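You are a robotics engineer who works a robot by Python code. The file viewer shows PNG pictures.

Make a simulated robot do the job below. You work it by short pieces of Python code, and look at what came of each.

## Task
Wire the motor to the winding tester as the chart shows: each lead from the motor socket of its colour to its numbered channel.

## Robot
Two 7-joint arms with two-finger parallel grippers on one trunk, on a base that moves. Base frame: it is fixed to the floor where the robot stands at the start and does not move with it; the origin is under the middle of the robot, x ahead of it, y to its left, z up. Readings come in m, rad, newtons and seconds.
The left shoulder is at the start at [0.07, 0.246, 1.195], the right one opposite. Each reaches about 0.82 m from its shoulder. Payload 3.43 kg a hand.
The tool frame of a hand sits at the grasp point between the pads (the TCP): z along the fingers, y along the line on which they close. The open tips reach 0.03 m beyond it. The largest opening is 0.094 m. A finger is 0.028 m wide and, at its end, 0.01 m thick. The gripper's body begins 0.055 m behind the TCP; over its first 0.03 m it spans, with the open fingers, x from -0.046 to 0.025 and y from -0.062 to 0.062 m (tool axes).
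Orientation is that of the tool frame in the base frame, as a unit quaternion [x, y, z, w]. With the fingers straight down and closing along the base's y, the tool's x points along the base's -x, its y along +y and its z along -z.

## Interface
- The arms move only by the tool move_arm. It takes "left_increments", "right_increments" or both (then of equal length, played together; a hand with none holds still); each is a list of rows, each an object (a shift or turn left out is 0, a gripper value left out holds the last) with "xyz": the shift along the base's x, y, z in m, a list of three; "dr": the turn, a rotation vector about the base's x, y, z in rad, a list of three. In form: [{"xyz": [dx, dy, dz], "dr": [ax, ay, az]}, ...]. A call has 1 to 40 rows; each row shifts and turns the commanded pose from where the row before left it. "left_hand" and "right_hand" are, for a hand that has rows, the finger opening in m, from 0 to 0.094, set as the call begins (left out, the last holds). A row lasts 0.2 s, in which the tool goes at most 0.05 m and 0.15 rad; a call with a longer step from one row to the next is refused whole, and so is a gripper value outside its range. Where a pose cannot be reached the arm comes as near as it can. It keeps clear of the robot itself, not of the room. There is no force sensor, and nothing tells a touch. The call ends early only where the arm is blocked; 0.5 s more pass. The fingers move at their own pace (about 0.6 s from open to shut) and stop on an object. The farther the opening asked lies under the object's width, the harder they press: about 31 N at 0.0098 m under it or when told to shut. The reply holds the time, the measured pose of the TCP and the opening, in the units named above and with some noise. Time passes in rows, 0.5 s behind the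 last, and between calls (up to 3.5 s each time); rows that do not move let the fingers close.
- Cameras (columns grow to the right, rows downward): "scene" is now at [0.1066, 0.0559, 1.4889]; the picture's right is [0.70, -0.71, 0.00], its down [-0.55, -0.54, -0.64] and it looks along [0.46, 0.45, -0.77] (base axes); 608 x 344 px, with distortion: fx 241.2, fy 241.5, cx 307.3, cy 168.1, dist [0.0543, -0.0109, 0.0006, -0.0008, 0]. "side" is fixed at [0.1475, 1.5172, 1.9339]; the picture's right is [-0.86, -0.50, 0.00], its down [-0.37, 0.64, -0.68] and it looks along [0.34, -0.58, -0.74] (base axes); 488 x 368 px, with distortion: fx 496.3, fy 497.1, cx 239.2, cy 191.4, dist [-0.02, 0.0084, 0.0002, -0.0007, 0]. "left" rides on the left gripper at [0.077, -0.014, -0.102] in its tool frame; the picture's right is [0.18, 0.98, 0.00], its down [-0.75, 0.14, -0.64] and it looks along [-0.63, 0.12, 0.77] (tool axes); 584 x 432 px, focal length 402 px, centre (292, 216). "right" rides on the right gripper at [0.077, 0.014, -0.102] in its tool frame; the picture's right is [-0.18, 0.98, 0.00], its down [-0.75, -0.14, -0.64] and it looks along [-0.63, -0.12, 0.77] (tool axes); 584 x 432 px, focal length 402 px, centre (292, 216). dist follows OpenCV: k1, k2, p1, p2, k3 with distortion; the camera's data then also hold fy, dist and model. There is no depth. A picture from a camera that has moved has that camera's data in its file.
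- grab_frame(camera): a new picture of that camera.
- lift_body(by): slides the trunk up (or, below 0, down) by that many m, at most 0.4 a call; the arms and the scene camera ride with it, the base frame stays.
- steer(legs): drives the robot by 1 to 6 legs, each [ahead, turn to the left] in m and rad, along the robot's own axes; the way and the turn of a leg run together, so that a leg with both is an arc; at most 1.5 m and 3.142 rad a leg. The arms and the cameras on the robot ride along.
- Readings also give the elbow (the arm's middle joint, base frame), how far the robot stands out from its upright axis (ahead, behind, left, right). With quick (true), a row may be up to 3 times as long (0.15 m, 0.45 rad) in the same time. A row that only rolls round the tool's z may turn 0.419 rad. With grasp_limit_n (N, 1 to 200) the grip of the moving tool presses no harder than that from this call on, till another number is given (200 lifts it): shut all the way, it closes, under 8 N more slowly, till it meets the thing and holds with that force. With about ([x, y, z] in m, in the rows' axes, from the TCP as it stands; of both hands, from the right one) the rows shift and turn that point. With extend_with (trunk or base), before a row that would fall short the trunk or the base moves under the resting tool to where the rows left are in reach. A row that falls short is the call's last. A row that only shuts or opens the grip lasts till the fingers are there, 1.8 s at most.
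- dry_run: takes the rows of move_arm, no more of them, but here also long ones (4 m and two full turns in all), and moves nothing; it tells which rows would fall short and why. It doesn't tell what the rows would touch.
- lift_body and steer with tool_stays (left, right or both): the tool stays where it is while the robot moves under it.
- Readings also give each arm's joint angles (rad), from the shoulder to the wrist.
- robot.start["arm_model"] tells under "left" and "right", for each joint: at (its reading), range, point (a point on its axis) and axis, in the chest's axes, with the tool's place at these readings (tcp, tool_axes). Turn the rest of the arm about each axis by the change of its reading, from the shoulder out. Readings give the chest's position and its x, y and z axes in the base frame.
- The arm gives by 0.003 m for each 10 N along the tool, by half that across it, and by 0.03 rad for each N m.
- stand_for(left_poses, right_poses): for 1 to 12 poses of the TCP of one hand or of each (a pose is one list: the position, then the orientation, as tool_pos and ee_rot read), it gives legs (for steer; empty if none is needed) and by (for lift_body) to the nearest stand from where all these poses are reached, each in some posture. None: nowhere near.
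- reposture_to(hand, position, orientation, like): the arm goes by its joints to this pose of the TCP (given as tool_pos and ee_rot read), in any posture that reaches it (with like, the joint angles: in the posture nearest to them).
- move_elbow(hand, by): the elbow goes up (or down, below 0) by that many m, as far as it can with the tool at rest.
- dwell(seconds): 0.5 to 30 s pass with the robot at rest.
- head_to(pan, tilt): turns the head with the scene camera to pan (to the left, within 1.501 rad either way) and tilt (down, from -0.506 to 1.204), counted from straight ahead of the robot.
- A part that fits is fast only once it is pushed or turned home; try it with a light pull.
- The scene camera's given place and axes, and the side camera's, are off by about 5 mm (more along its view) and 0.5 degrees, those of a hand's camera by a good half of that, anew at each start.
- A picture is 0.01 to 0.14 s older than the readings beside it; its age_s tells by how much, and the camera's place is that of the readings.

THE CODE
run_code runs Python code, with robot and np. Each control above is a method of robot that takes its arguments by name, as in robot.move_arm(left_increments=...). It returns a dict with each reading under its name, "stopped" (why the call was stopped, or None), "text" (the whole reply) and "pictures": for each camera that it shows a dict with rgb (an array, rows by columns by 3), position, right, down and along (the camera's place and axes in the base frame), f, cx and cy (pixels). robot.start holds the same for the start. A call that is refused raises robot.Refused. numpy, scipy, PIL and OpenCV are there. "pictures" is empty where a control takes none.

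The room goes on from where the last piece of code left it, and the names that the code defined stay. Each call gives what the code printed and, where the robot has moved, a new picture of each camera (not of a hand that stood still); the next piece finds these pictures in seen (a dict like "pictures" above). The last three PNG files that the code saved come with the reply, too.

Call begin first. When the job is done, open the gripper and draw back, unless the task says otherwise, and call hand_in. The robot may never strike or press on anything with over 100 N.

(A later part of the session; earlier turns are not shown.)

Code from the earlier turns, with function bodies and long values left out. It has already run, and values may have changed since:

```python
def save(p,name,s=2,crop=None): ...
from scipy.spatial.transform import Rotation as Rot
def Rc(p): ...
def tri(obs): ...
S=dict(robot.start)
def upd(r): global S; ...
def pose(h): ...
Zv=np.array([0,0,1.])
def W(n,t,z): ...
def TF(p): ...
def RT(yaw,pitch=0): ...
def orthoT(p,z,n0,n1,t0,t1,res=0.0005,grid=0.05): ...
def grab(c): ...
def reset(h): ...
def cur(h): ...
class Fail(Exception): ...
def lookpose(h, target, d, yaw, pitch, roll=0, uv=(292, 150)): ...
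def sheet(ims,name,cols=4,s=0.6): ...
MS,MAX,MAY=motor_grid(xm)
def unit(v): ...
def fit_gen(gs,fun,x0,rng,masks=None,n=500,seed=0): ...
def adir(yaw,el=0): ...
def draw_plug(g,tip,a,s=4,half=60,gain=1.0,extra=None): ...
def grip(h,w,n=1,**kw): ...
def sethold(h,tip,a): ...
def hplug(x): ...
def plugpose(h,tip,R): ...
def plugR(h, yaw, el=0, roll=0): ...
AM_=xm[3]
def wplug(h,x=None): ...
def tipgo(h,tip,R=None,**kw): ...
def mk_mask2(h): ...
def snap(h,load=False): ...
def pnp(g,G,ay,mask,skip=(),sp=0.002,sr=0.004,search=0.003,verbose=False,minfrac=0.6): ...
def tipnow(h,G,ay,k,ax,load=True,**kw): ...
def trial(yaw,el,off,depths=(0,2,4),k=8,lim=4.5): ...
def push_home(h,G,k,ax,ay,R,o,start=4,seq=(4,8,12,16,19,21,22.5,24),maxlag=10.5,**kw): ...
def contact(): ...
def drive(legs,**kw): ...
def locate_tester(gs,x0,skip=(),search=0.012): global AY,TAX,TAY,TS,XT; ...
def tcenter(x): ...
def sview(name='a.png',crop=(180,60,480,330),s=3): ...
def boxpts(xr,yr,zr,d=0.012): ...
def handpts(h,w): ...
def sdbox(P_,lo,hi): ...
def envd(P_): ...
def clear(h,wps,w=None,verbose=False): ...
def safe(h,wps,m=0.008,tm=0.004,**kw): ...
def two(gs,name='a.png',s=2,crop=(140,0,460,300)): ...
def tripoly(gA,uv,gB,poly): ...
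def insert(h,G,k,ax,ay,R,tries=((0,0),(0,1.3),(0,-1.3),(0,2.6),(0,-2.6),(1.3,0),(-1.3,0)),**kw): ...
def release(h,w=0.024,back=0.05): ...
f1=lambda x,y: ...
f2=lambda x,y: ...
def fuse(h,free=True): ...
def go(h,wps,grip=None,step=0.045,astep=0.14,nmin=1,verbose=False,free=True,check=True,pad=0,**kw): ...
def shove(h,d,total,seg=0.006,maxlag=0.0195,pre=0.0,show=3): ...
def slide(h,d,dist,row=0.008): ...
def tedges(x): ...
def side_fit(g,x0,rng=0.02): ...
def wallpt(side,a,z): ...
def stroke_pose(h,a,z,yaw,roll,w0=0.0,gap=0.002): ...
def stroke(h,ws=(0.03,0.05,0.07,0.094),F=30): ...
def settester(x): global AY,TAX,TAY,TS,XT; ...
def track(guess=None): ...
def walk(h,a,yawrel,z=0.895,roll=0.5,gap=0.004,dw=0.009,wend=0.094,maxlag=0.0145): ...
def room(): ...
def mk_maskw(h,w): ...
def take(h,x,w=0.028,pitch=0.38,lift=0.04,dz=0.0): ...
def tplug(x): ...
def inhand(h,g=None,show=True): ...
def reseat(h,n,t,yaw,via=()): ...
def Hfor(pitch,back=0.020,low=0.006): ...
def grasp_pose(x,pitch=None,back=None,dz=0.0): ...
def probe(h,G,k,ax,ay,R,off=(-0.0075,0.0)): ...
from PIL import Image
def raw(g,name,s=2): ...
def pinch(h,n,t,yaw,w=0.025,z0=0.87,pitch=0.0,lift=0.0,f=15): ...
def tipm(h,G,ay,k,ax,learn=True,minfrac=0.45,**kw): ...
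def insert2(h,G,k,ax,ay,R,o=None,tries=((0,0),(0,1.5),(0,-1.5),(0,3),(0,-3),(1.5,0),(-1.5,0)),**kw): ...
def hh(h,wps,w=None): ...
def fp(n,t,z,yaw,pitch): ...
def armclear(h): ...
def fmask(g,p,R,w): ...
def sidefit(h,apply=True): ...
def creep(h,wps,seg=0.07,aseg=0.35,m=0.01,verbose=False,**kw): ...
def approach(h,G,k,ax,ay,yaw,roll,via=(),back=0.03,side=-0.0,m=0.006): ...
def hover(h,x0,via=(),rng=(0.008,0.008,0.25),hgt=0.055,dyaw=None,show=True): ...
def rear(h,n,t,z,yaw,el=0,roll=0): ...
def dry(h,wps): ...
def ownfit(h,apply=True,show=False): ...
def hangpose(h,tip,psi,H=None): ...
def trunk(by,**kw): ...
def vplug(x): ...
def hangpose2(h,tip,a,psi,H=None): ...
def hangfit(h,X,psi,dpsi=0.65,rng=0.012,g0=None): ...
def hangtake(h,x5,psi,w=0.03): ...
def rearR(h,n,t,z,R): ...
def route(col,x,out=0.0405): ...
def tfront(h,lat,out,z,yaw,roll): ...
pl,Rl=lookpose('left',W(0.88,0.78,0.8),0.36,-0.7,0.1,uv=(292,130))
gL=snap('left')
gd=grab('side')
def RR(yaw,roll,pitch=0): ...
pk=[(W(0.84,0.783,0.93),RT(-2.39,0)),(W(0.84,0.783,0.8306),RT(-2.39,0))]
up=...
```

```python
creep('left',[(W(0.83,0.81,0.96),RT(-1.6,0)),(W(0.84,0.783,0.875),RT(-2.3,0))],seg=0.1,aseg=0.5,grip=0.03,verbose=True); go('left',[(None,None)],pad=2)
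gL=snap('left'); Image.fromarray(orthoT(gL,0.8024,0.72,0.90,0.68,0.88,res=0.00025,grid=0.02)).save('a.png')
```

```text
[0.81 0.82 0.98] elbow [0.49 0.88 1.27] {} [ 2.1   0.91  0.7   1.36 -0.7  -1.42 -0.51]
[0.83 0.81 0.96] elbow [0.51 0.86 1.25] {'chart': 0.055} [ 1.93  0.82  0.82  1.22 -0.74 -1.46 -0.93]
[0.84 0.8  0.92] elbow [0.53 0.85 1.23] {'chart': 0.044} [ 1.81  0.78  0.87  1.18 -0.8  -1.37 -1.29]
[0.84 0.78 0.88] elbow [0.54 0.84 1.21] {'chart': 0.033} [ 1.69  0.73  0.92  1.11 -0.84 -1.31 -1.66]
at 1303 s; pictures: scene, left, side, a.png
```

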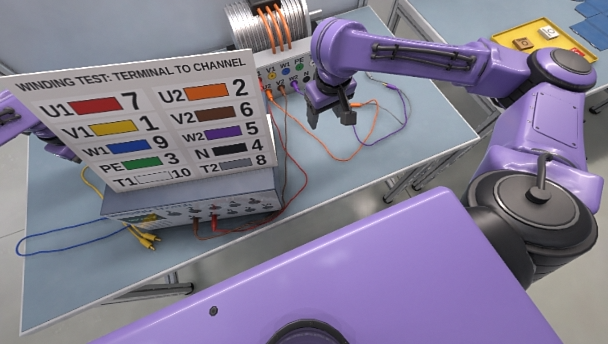

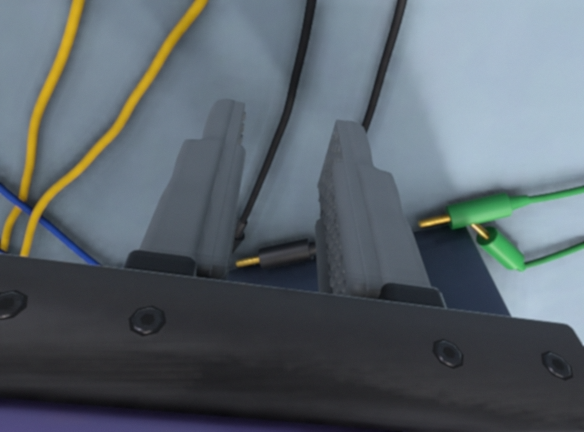

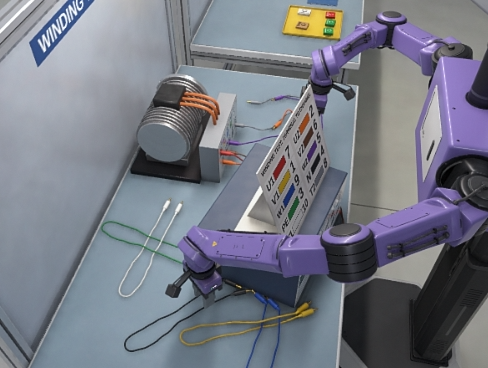

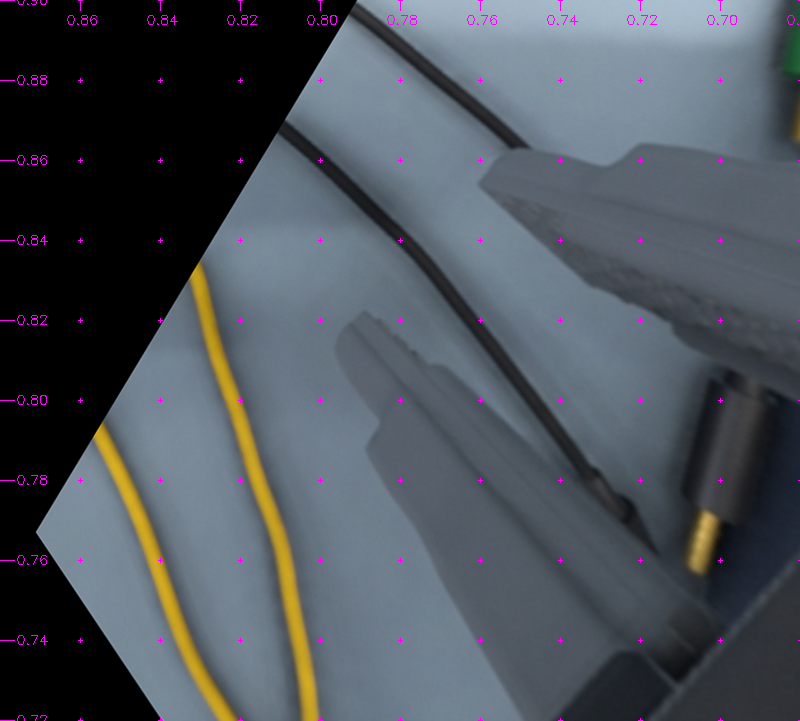

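```python
wd=pinch('left',0.842,0.781,-2.39,w=0.02,z0=0.86,lift=0.03,f=25)
if wd>0.0015:
    creep('left',[(W(0.83,0.80,1.0),RR(-2.0,0.2)),(W(0.81,0.78,1.25),RR(-1.7,0.7)),(W(0.79,0.755,1.39),RR(-1.57,1.0))],seg=0.2,aseg=0.6,step=0.025,astep=0.08,verbose=True)
    safe('left',[(W(0.79,0.76,1.47),RR(-1.57,1.05))],step=0.008,pad=5); print(S['left_grip_width'])
```

```text
pinch width 0.0031
[0.83 0.8  1.  ] elbow [0.48 0.9  1.25] {} [ 2.    0.99  0.93  1.42 -0.9  -1.35 -1.29]
[0.82 0.79 1.12] elbow [0.42 0.92 1.27] {} [ 2.3   1.15  0.95  1.64 -0.98 -1.38 -1.02]
[0.81 0.78 1.25] elbow [0.4  0.93 1.29] {} [ 2.5   1.19  1.04  1.72 -1.05 -1.44 -0.78]
[0.79 0.76 1.39] elbow [0.39 0.92 1.32] {} [ 2.67  1.12  1.14  1.74 -1.18 -1.46 -0.53]
0.0031
at 1319 s; pictures: scene, left, side
```

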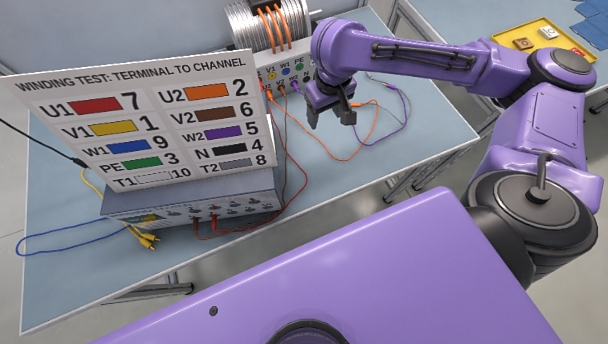

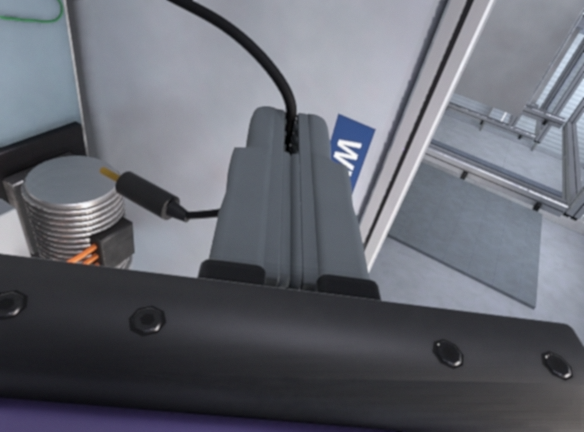

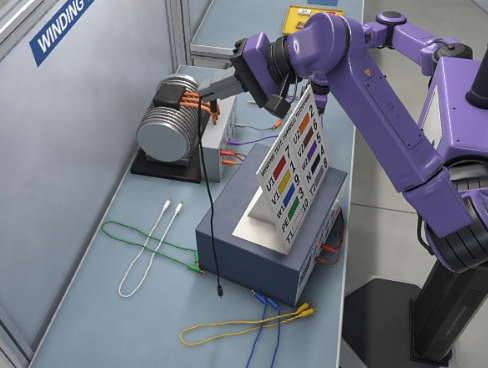

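```python
def smooth(h,p1,R1,T=3.0,**kw):
    p0,R0=cur(h); dr=(R1*R0.inv()).as_rotvec(); n=int(round(T/0.2)); s_=np.arange(1,n+1)/n; s_=s_-np.sin(2*np.pi*s_)/(2*np.pi)
    t=dry(h,[(p1,R1)])
    if t!='ok': raise Fail(t)
    return safe(h,[(p0+(p1-p0)*u,Rot.from_rotvec(dr*u)*R0) for u in s_],check=False,**kw)
smooth('left',W(0.74,0.84,1.47),RR(-1.57,1.05),3.0)
drive([[-0.28,0]])
safe('right',[(W(0.36,0.05,0.88),RT(-0.8,0.0))])
smooth('left',W(0.42,0.40,1.38),RR(-2.25,1.1),6.0); upd(robot.dwell(seconds=3))
print(TF(np.array(S['left_elbow'])),S['left_grip_width'])
```

```text
base (array([-0.0477,  0.4268]), np.float64(-0.010656849496593457), np.float64(1.1931))
[0.1812 0.8128 1.3915] 0.0031
at 1341 s; pictures: scene, right, left, side
```

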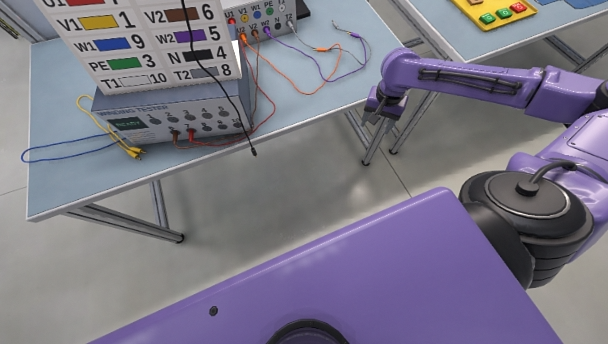

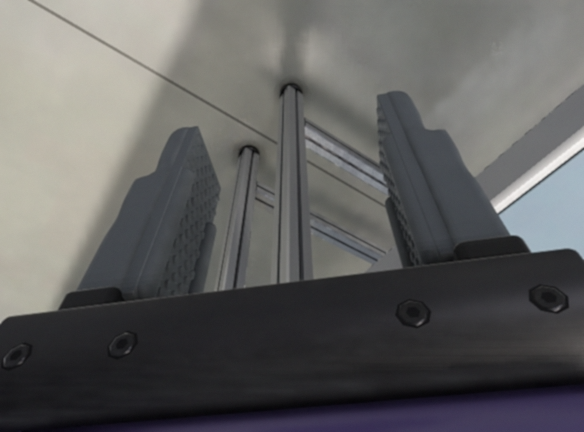

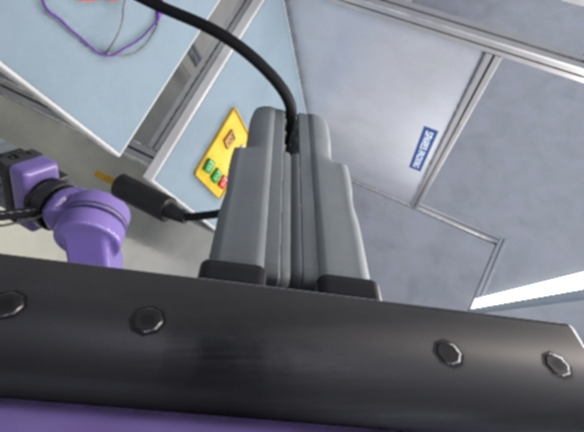

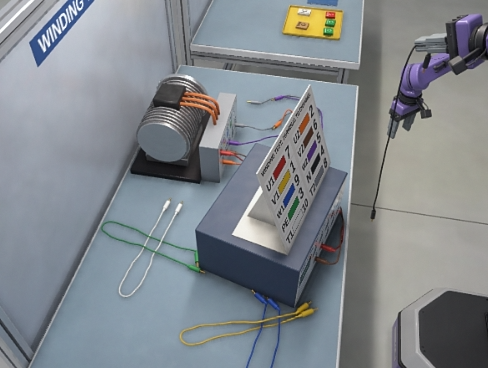

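```python
X,e=tri([(seen['side'],372,221),(seen['scene'],255,157)]); print(TF(X),e)
PSI=-2.0
p,R=hangpose('right',X,PSI); d=-adir(PSI)
wp=[(W(0.35,0.15,0.86),RT(-1.6,-0.5)),(p-0.07*d+0.04*Zv,R)]
print(dry('right',wp+[(p,R)]),clear('right',wp+[(p,R)],0.06))
safe('right',wp,pad=3,grip=0.06)
def watch(h,n=6,dt=0.5,name='a.png',crop=(200,20,400,220)):
    gs_=[]
    for i in range(n):
        gs_.append(snap(h)); upd(robot.dwell(seconds=dt))
    sheet([g['rgb'][crop[1]:crop[3],crop[0]:crop[2]] for g in gs_],name,n,1); return gs_
gs_=watch('right'); print(S['right_joint angles'])
```

```text
[0.4291 0.4131 0.8072] [0.0021, 0.0021]
ok {}
[0.747, 1.148, 1.78, 2.07, -1.192, -0.244, 2.257]
at 1351 s; pictures: scene, right, side, a.png
```

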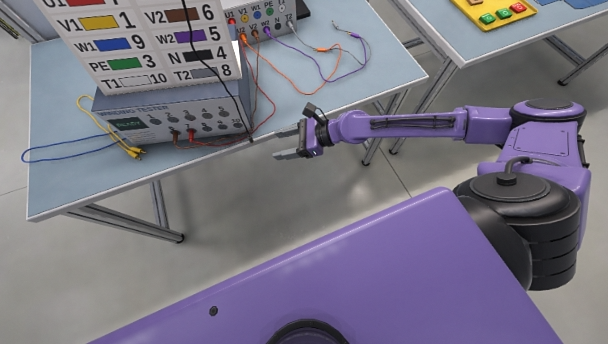

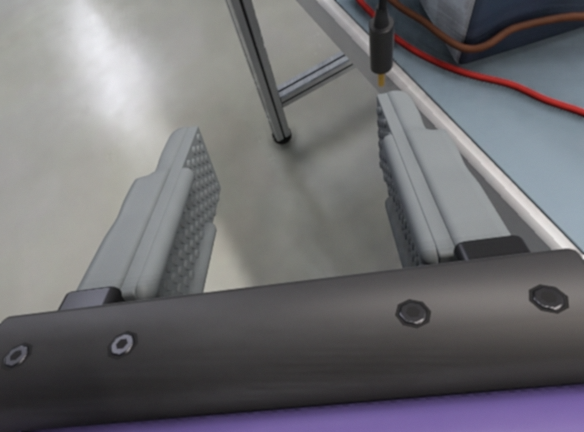

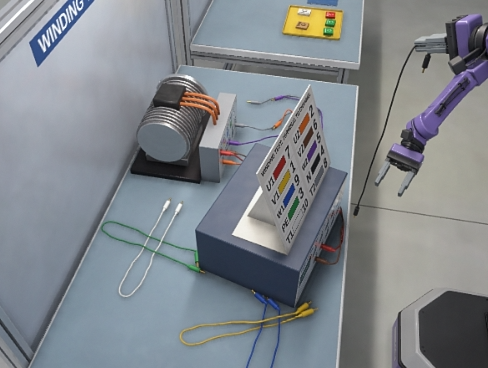

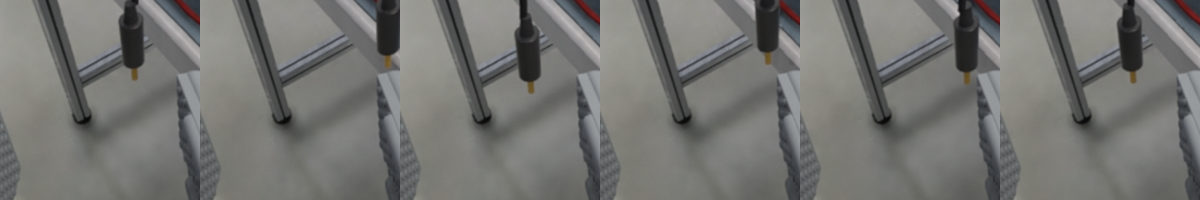

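```python
p,R=cur('left'); smooth('left',p+W(-0.03,0,0),R,2.8)
upd(robot.dwell(seconds=30)); gs_=watch('right',name='a.png')
upd(robot.dwell(seconds=30)); gs_=watch('right',name='b.png')
```

```text
at 1424 s; pictures: scene, left, side, a.png, b.png
```

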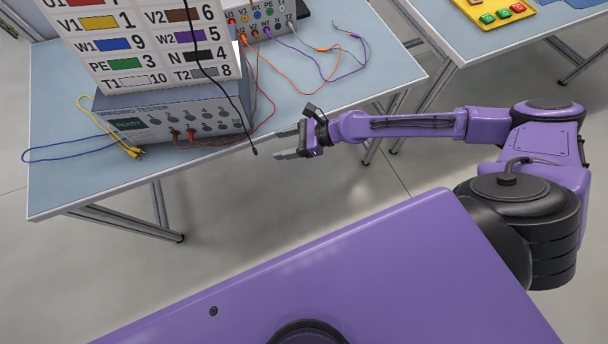

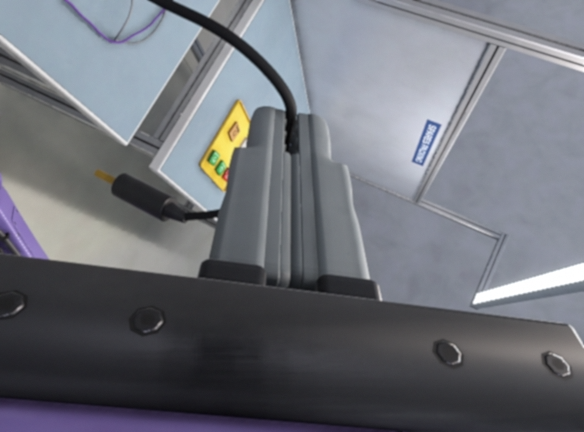

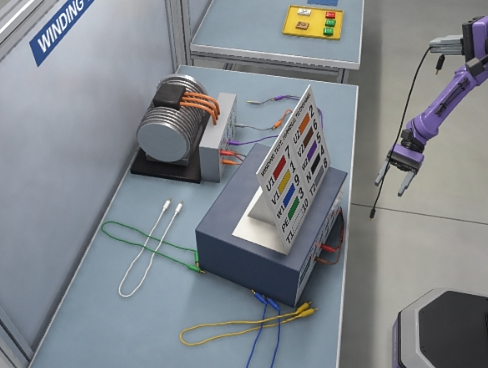

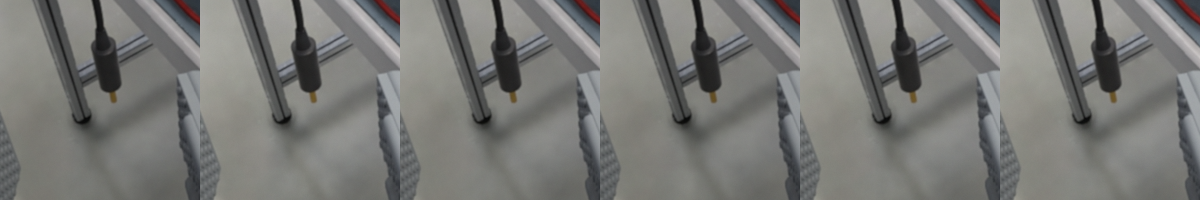

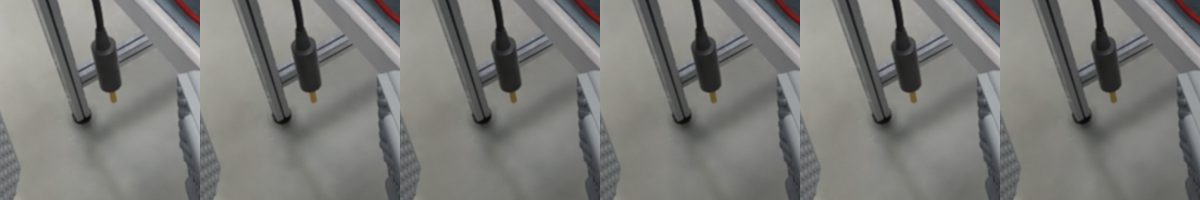

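```python
X,e=tri([(seen['side'],371.5,219),(seen['scene'],257,156),(gs_[-1],314,124)]); print(TF(X),e)
for dp in(-0.6,0.5):
    p2,R2=hangpose('right',X,PSI+dp); wp=[(p2+0.055*adir(PSI+dp)+0.01*Zv,R2)]; print(dp,dry('right',wp),clear('right',wp))
    if dry('right',wp)=='ok': break
x5=hangfit('right',X,PSI,dpsi=dp,rng=0.008,g0=gs_[-1])
```

```text
[0.4313 0.4059 0.8068] [0.002, 0.003, 0.0012]
-0.6 ok {}
[0.4343 0.4103 0.8346] 8.73 [0.4343 0.4102 0.8348] 8.22 [0.4343 0.4102 0.8345 0.0002 0.0032] 8.38
at 1428 s; pictures: scene, right, side, a.png
```

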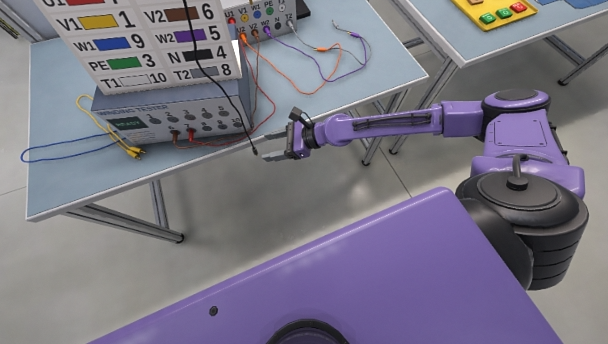

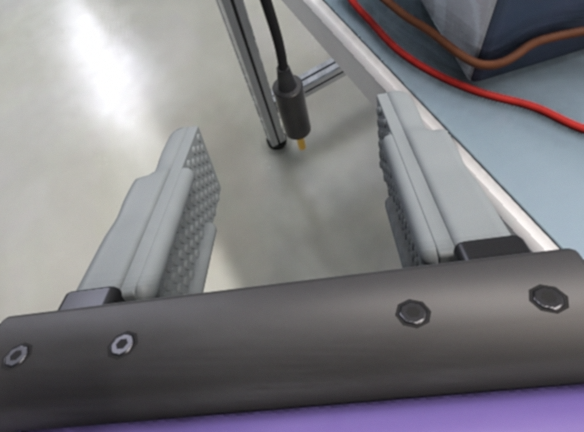

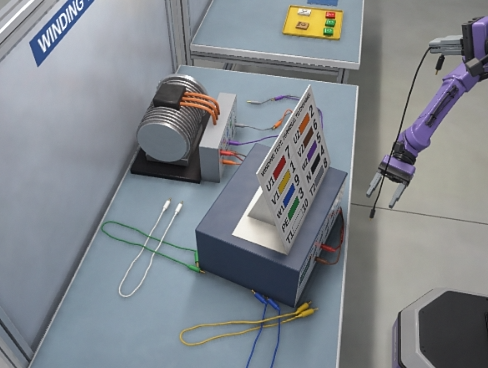

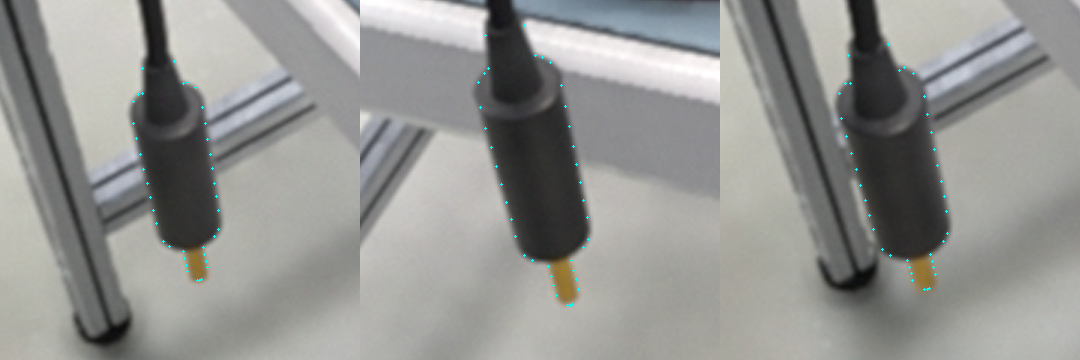

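```python
ok=hangtake('right',x5,PSI); print(ok)
if ok:
    creep('left',[(W(0.39,0.62,1.22),RR(-2.2,0.8)),(W(0.38,0.68,0.95),RR(-2.2,0.4))],seg=0.2,step=0.03,verbose=True)
    wp=[rearR('right',0.43,0.33,0.92,RT(-1.8,-0.5)),rearR('right',0.43,0.28,0.96,RT(-1.4,0.2)),rearR('right',0.44,0.27,1.0,RT(-0.6,0.44))]
    print(hh('right',wp),dry('right',wp)); safe('right',wp,step=0.03,astep=0.1)
```

```text
width 0.0115 [-0.0304  0.0409  0.4404  0.      0.    ]
True
[0.39 0.51 1.3 ] elbow [0.14 0.9  1.33] {} [ 2.46  1.03  1.4   2.22 -1.1  -1.15 -0.56]
[0.39 0.62 1.22] elbow [0.08 0.95 1.24] {} [ 2.42  1.41  1.27  2.34 -1.01 -1.31 -0.83]
[0.38 0.65 1.08] elbow [0.07 0.96 1.21] {} [ 2.25  1.52  1.06  2.42 -1.25 -1.26 -0.91]
[0.38 0.68 0.95] elbow [0.09 0.95 1.2 ] {} [ 2.05  1.45  0.84  2.32 -1.52 -1.12 -0.97]
0.255 ok
at 1446 s; pictures: scene, right, left, side, a.png
```

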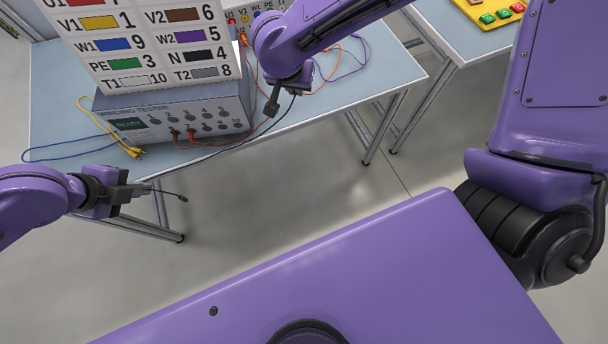

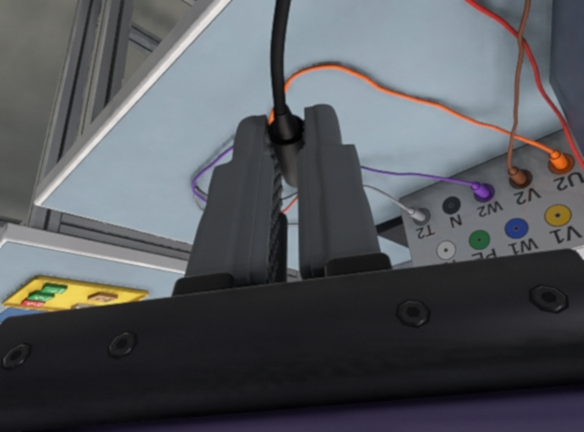

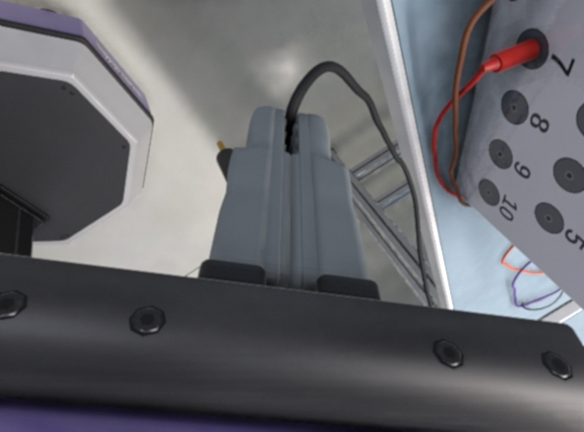

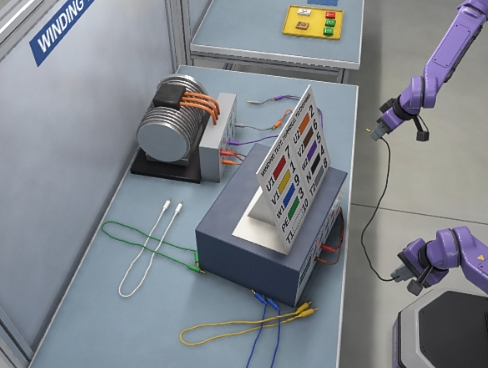

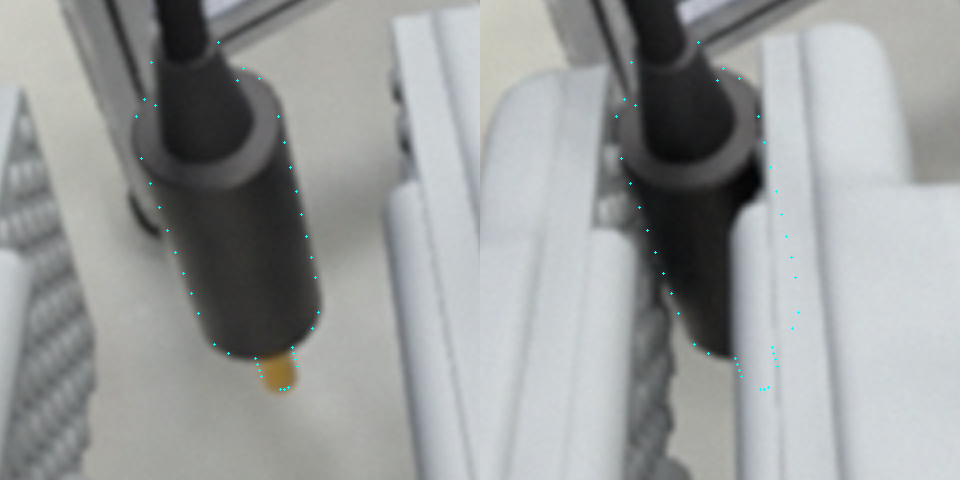

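```python
creep('left',[(W(0.37,0.46,0.70),RR(-2.2,0.4))],seg=0.2,step=0.03)
grip('left',0.06,3,grasp_limit_n=200); upd(robot.dwell(seconds=1))
creep('left',[(W(0.33,0.62,0.85),RR(-1.8,0.3)),(W(0.31,0.92,1.03),RT(-0.9,0.0))],seg=0.2,aseg=0.6,verbose=True)
safe('right',[rear('right',0.56,0.27,1.06,-0.1)],step=0.02,pad=3)
```

```text
[0.35 0.54 0.78] elbow [0.25 0.85 1.14] {} [ 1.4   0.75  0.97  2.07 -2.2  -1.05  0.03]
[0.33 0.62 0.85] elbow [0.18 0.92 1.18] {} [ 1.63  1.1   0.92  2.35 -1.98 -1.2   0.02]
[0.32 0.77 0.94] elbow [0.02 0.96 1.18] {} [ 1.91  1.71  1.    2.37 -1.4  -1.57 -0.17]
[0.31 0.92 1.03] elbow [-0.02  0.96  1.17] {} [ 1.96  1.86  1.32  2.04 -0.87 -2.14  0.04]
at 1460 s; pictures: scene, right, left, side
```

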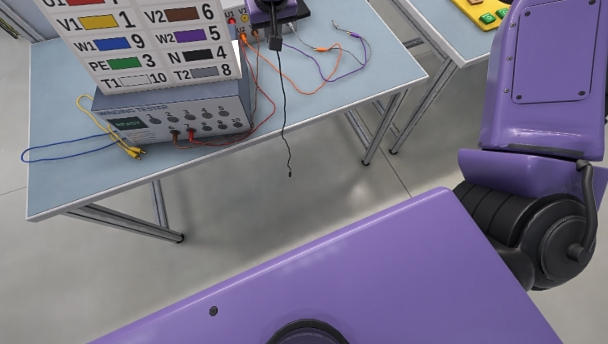

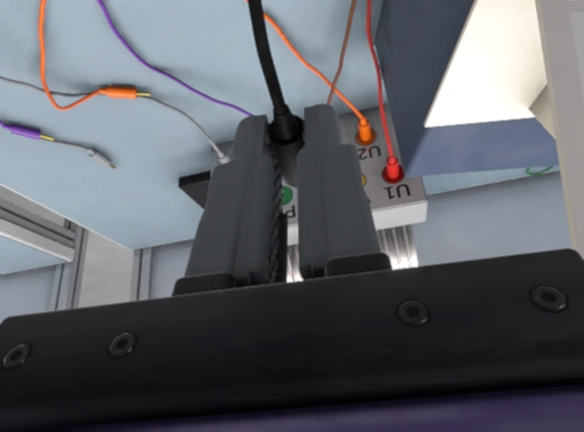

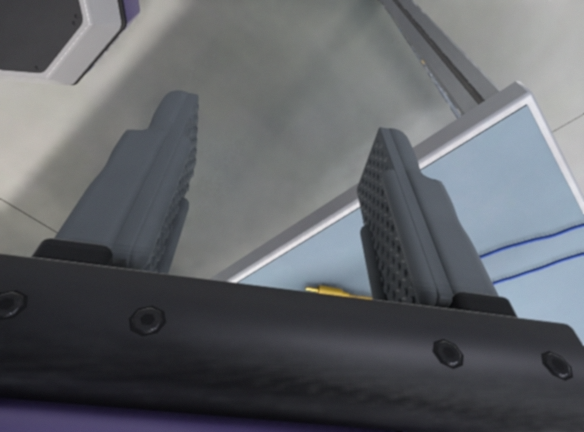

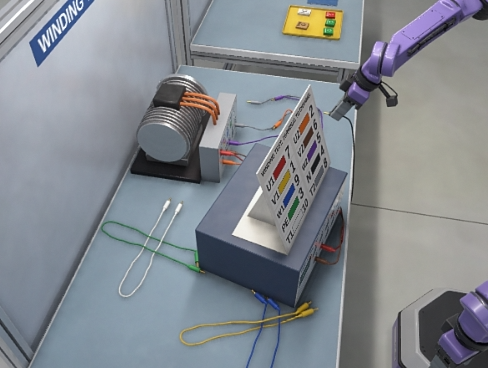

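```python
smooth('right',*rear('right',0.55,0.205,1.06,0.0),2.8)
drive([[0.10,0]],tool_stays='right'); drive([[0.18,0]]); print(armclear('right'),armclear('left'),TF(pose('right')[0]))
R,o=approach('right',MS,'black',MAX,MAY,AM_,0.15,via=[rear('right',0.79,0.17,0.93,0,0,0.15)])
```

```text
base (array([0.0515, 0.4248]), np.float64(-0.010024414846680152), np.float64(1.1929))
base (array([0.2318, 0.4218]), np.float64(-0.010846933077379606), np.float64(1.1928))
{} {} [0.7414 0.2037 1.0854]
clear {'mbox': 0.005, 'motor': 0.028, 'table': 0.033}
pnp ['purple', 'brown'] [ 0.55 -0.87 -0.02] [ 0.0023 -0.0001 -0.0016] rms 0.01
approach [-31.06   0.3   -0.25] 2
at 1476 s; pictures: scene, right, left, side
```

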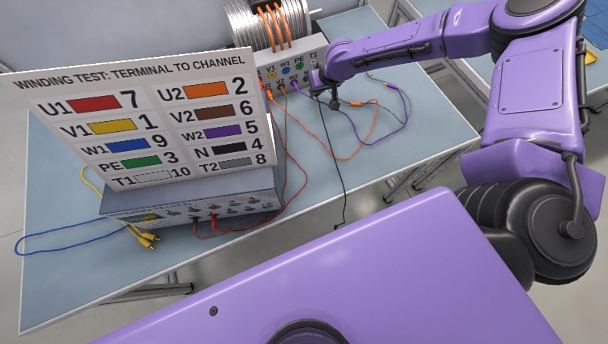

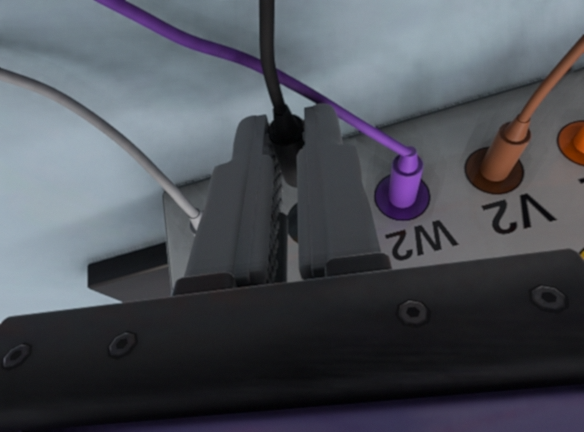

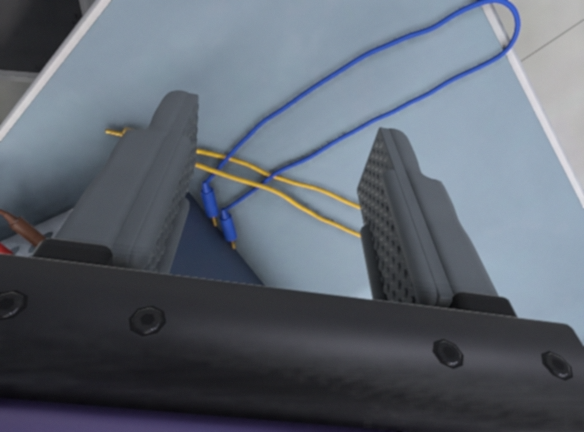

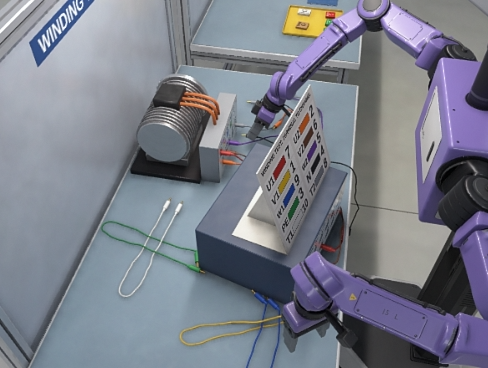

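```python
ok=insert2('right',MS,'black',MAX,MAY,R,o=o*0.5)
if ok:
    release('right'); safe('right',[(W(0.76,0.12,0.98),RT(0.1,0.2)),(W(0.66,0.08,1.0),RT(-0.3,0.1))],grip=0.06,pad=1)
    gL=snap('left'); Image.fromarray(orthoT(gL,0.8024,0.55,0.95,0.68,1.05,res=0.0004)).save('a.png')
```

```text
aligned? [-3.84 -0.35  0.41] 2
 try 0 0 [ 4.62 -0.01  0.51] 2
  cmd 9 real [8.49 0.01 0.43] 2 rot [ 0.005 -0.     0.003] 0.0114
  cmd 13 real [ 9.89 -0.02  0.53] 2 rot [0.005 0.004 0.002] 0.0114
  cmd 17 real [11.48  0.02  0.47] 2 rot [0.003 0.009 0.004] 0.0114
  cmd 20 real [15.65  0.05  0.37] 2 rot [0.003 0.009 0.002] 0.0114
  cmd 22.5 real [15.72  0.05  0.43] 3 rot [0.002 0.01  0.004] 0.0114
 relaxed 15.65, light pull: depth [15.64  0.01  0.53]
 seated black 15.72
at 1493 s; pictures: scene, right, side, a.png
```

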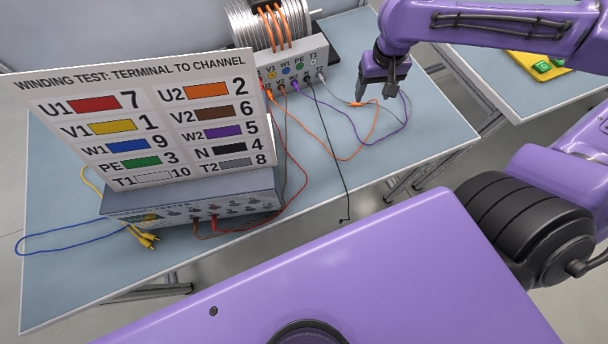

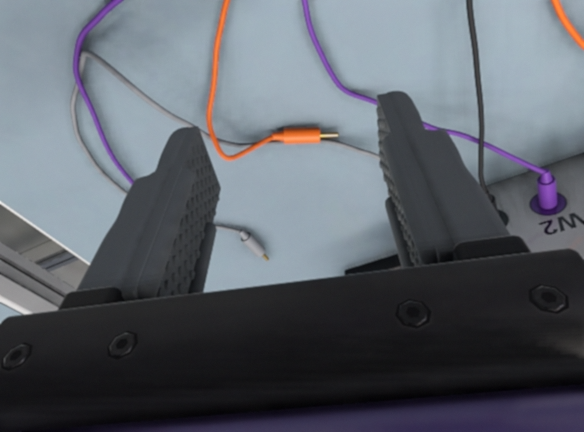

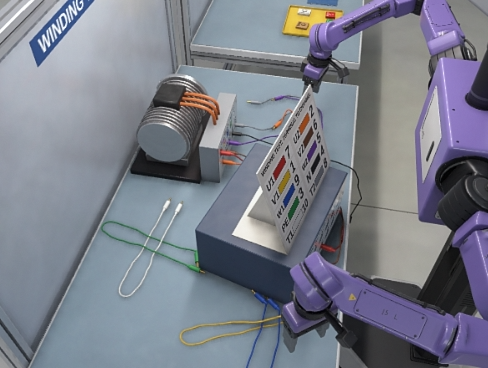

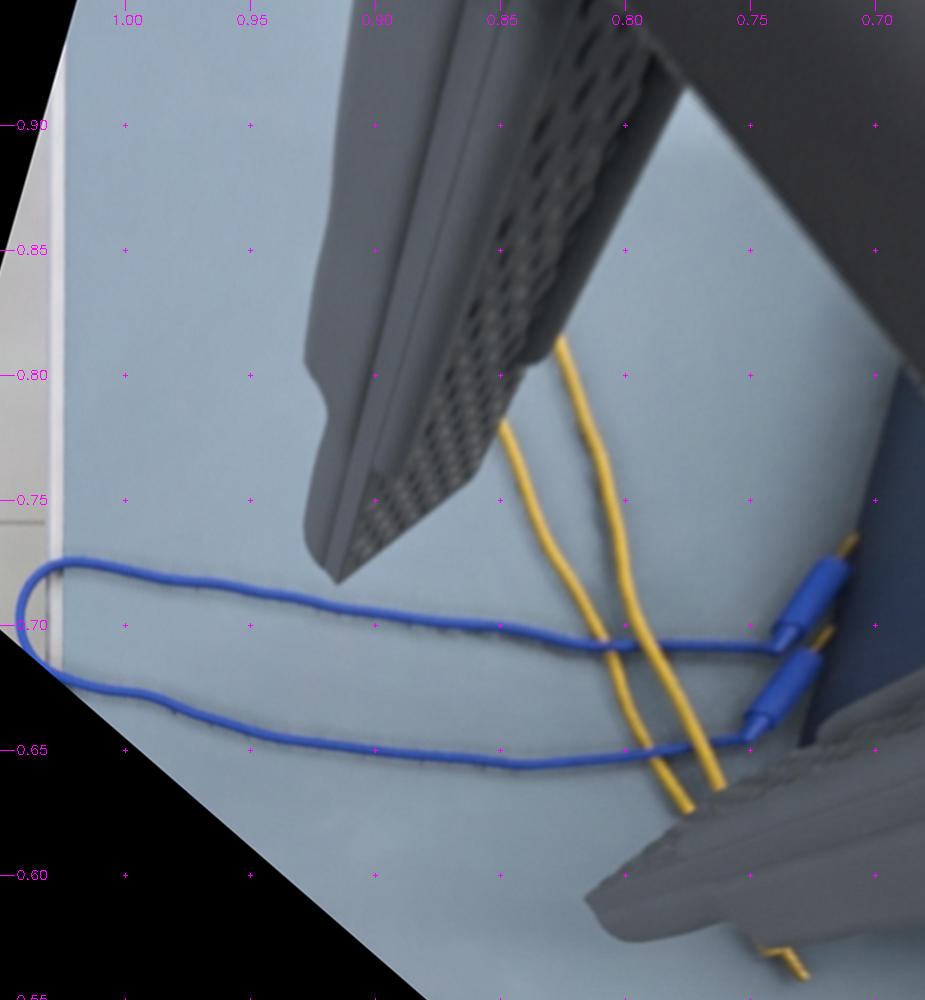

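```python
r=upd(robot.move_elbow(hand='left',by=0.15)); reset('left'); print(TF(np.array(S['left_elbow'])),S['left_joint angles'])
creep('left',[(W(0.72,0.85,0.95),RT(-0.2,0.1))],seg=0.12,aseg=0.5,grip=0.02,verbose=True)
wd=pinch('left',0.762,0.8075,0.12,w=0.018,z0=0.87,pitch=0.1,lift=0.03,f=20)
if wd>0.0015:
    creep('left',[(W(0.78,0.83,0.95),RT(-0.2,0.1)),(W(0.82,0.86,1.08),RT(-0.9,0.0))],seg=0.15,aseg=0.6,step=0.02,verbose=True); upd(robot.dwell(seconds=1))
    gd=grab('side'); save(gd,'a.png',4,crop=(80,160,350,368))
```

```text
[0.2702 0.9268 1.3221] [0.447, 2.107, 2.468, 2.037, -0.775, -1.454, -0.367]
[0.66 0.88 0.99] elbow [0.32 0.96 1.22] {} [ 0.49  1.69  2.55  1.92 -0.99 -1.67  0.26]
[0.72 0.85 0.95] elbow [0.38 0.95 1.16] {} [ 0.91  1.38  2.16  1.78 -1.19 -1.73  0.7 ]
pinch width 0.0034
[0.78 0.83 0.95] elbow [0.44 0.92 1.13] {} [ 1.03  1.15  2.11  1.55 -1.23 -1.81  0.72]
[0.8  0.84 1.01] elbow [0.46 0.91 1.15] {} [ 1.2   1.06  2.12  1.39 -1.06 -2.12  0.45]
[0.82 0.86 1.08] elbow [0.5  0.89 1.18] {} [ 1.41  0.94  2.09  1.16 -0.91 -2.4   0.18]
at 1509 s; pictures: scene, left, side, a.png
```

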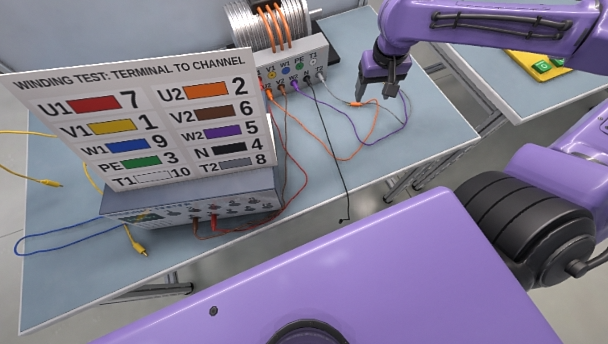

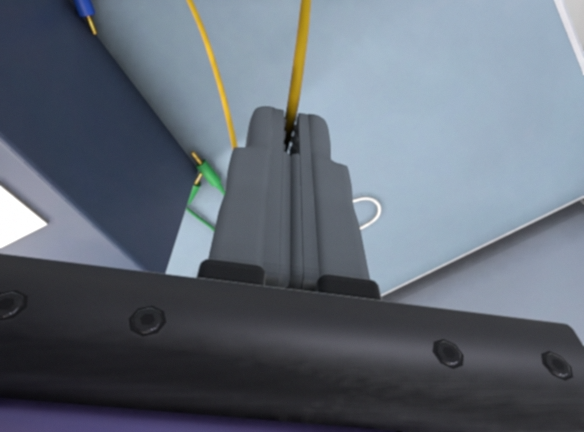

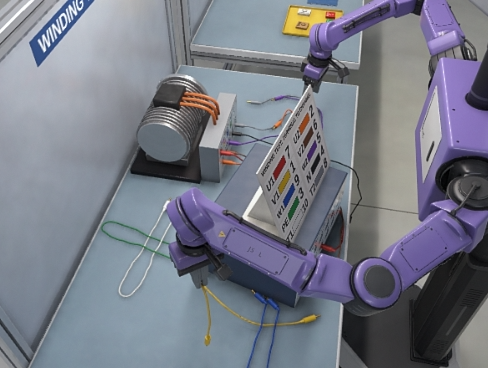

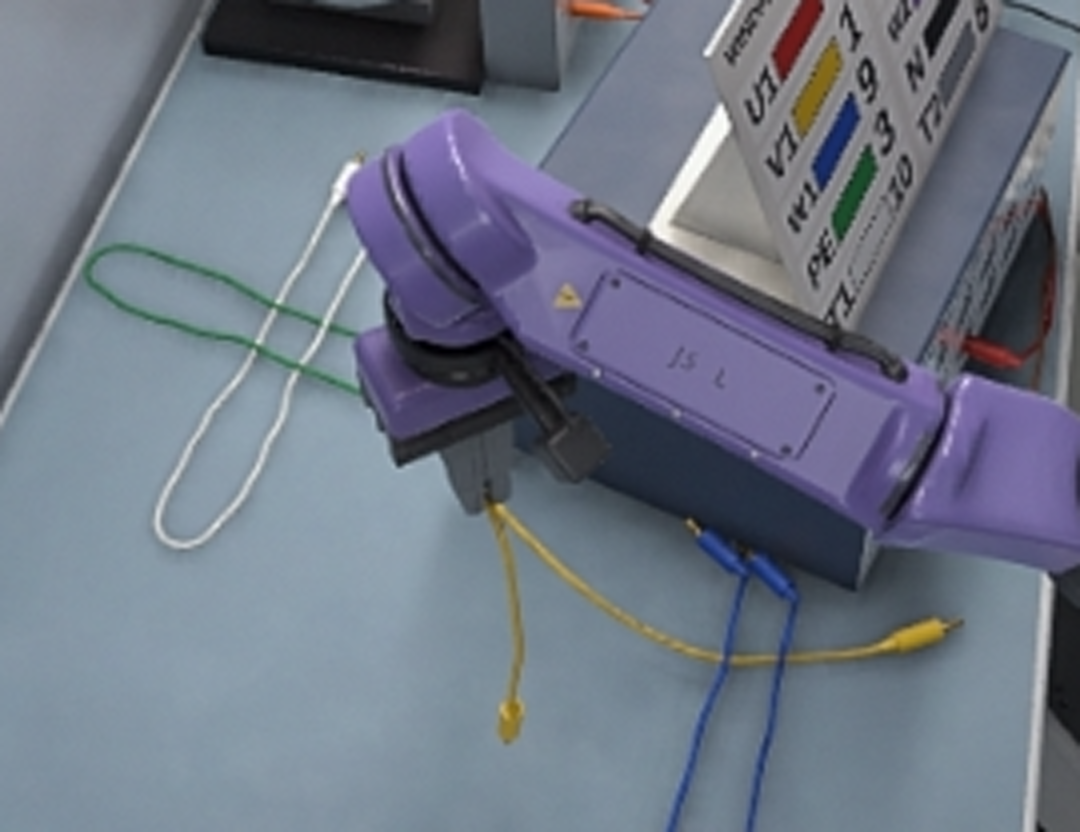

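```python
wp=[(W(0.88,0.87,1.03),RT(-2.2,-0.35)),(W(0.90,0.88,0.97),RT(-2.5,-0.4)),(W(0.89,0.86,0.89),RT(-2.5,-0.3)),(W(0.875,0.84,0.838),RT(-2.5,-0.2))]
print(dry('left',wp),clear('left',wp))
creep('left',wp,seg=0.15,aseg=0.7,step=0.02,verbose=True,tm=0.002)
gd=grab('side'); save(gd,'a.png',4,crop=(60,160,350,368))
```

```text
ok {'table': 0.005}
[0.85 0.86 1.06] elbow [0.51 0.87 1.17] {} [ 1.36  0.86  2.08  1.12 -1.23 -2.25 -0.58]
[0.88 0.87 1.03] elbow [0.51 0.86 1.15] {} [ 1.28  0.84  2.13  1.14 -1.55 -2.   -1.35]
[0.9  0.88 0.97] elbow [0.51 0.87 1.12] {} [ 1.17  0.85  2.12  1.1  -1.7  -1.66 -1.81]
[0.89 0.86 0.89] elbow [0.51 0.85 1.1 ] {'chart': 0.058} [ 1.08  0.78  2.08  1.01 -1.7  -1.56 -1.85]
[0.88 0.84 0.84] elbow [0.51 0.84 1.08] {'chart': 0.048} [ 1.03  0.73  2.06  0.94 -1.65 -1.53 -1.87]
at 1521 s; pictures: scene, left, side, a.png
```

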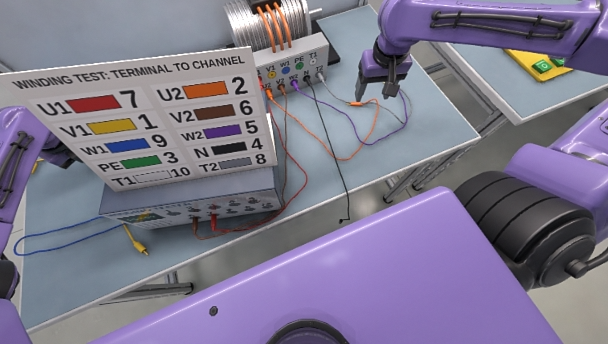

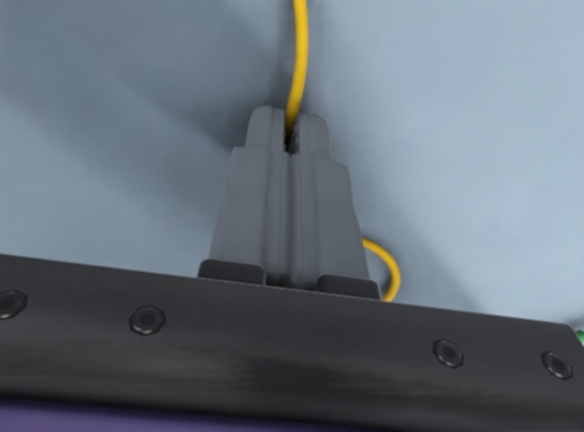

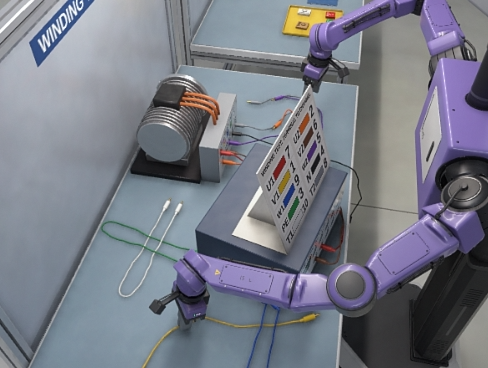

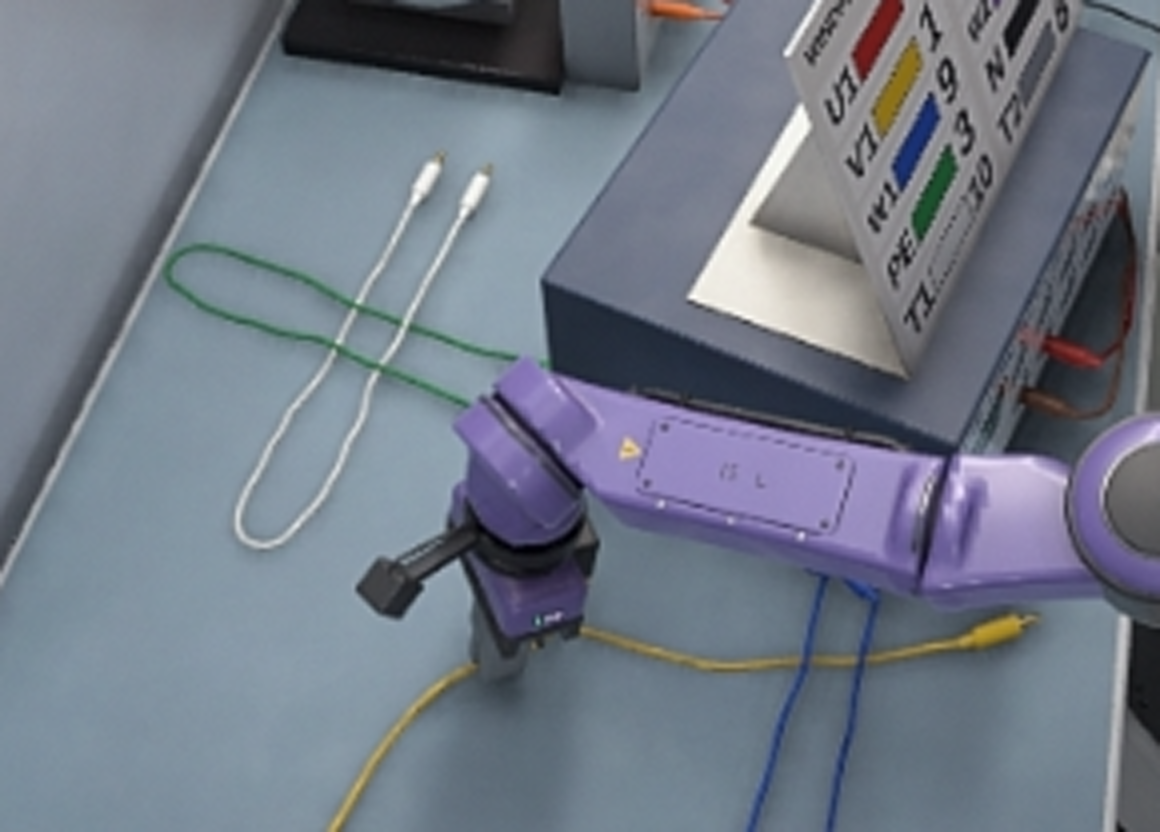

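```python
wp=[(W(0.925,0.825,0.84),RT(-2.6,-0.35))]
print(dry('left',wp),clear('left',wp))
creep('left',wp,step=0.015,verbose=True,tm=0.002)
grip('left',0.03,2,grasp_limit_n=200)
creep('left',[(W(0.88,0.85,0.93),RT(-2.2,-0.3)),(W(0.70,0.92,1.0),RT(-1.2,0.0))],seg=0.15,aseg=0.7,verbose=True)
gd=grab('side'); Image.fromarray(orthoT(gd,0.804,0.48,1.22,0.35,1.06,res=0.0007)).save('b.png')
```

```text
ok {'table': 0.006, 'arm-chart': 0.018}
[0.93 0.82 0.84] elbow [0.54 0.8  1.08] {'tester': 0.055, 'chart': 0.017} [ 1.09  0.58  2.04  0.74 -1.83 -1.34 -2.04]
[0.88 0.85 0.93] elbow [0.52 0.85 1.11] {'chart': 0.05} [ 1.15  0.8   2.06  1.09 -1.64 -1.78 -1.41]
[0.79 0.88 0.97] elbow [0.45 0.91 1.13] {} [ 1.08  1.11  2.12  1.42 -1.3  -1.98 -0.8 ]
[0.7  0.92 1.  ] elbow [0.37 0.96 1.18] {} [ 1.1   1.46  2.07  1.64 -0.98 -1.97 -0.38]
at 1527 s; pictures: scene, left, side, b.png
```

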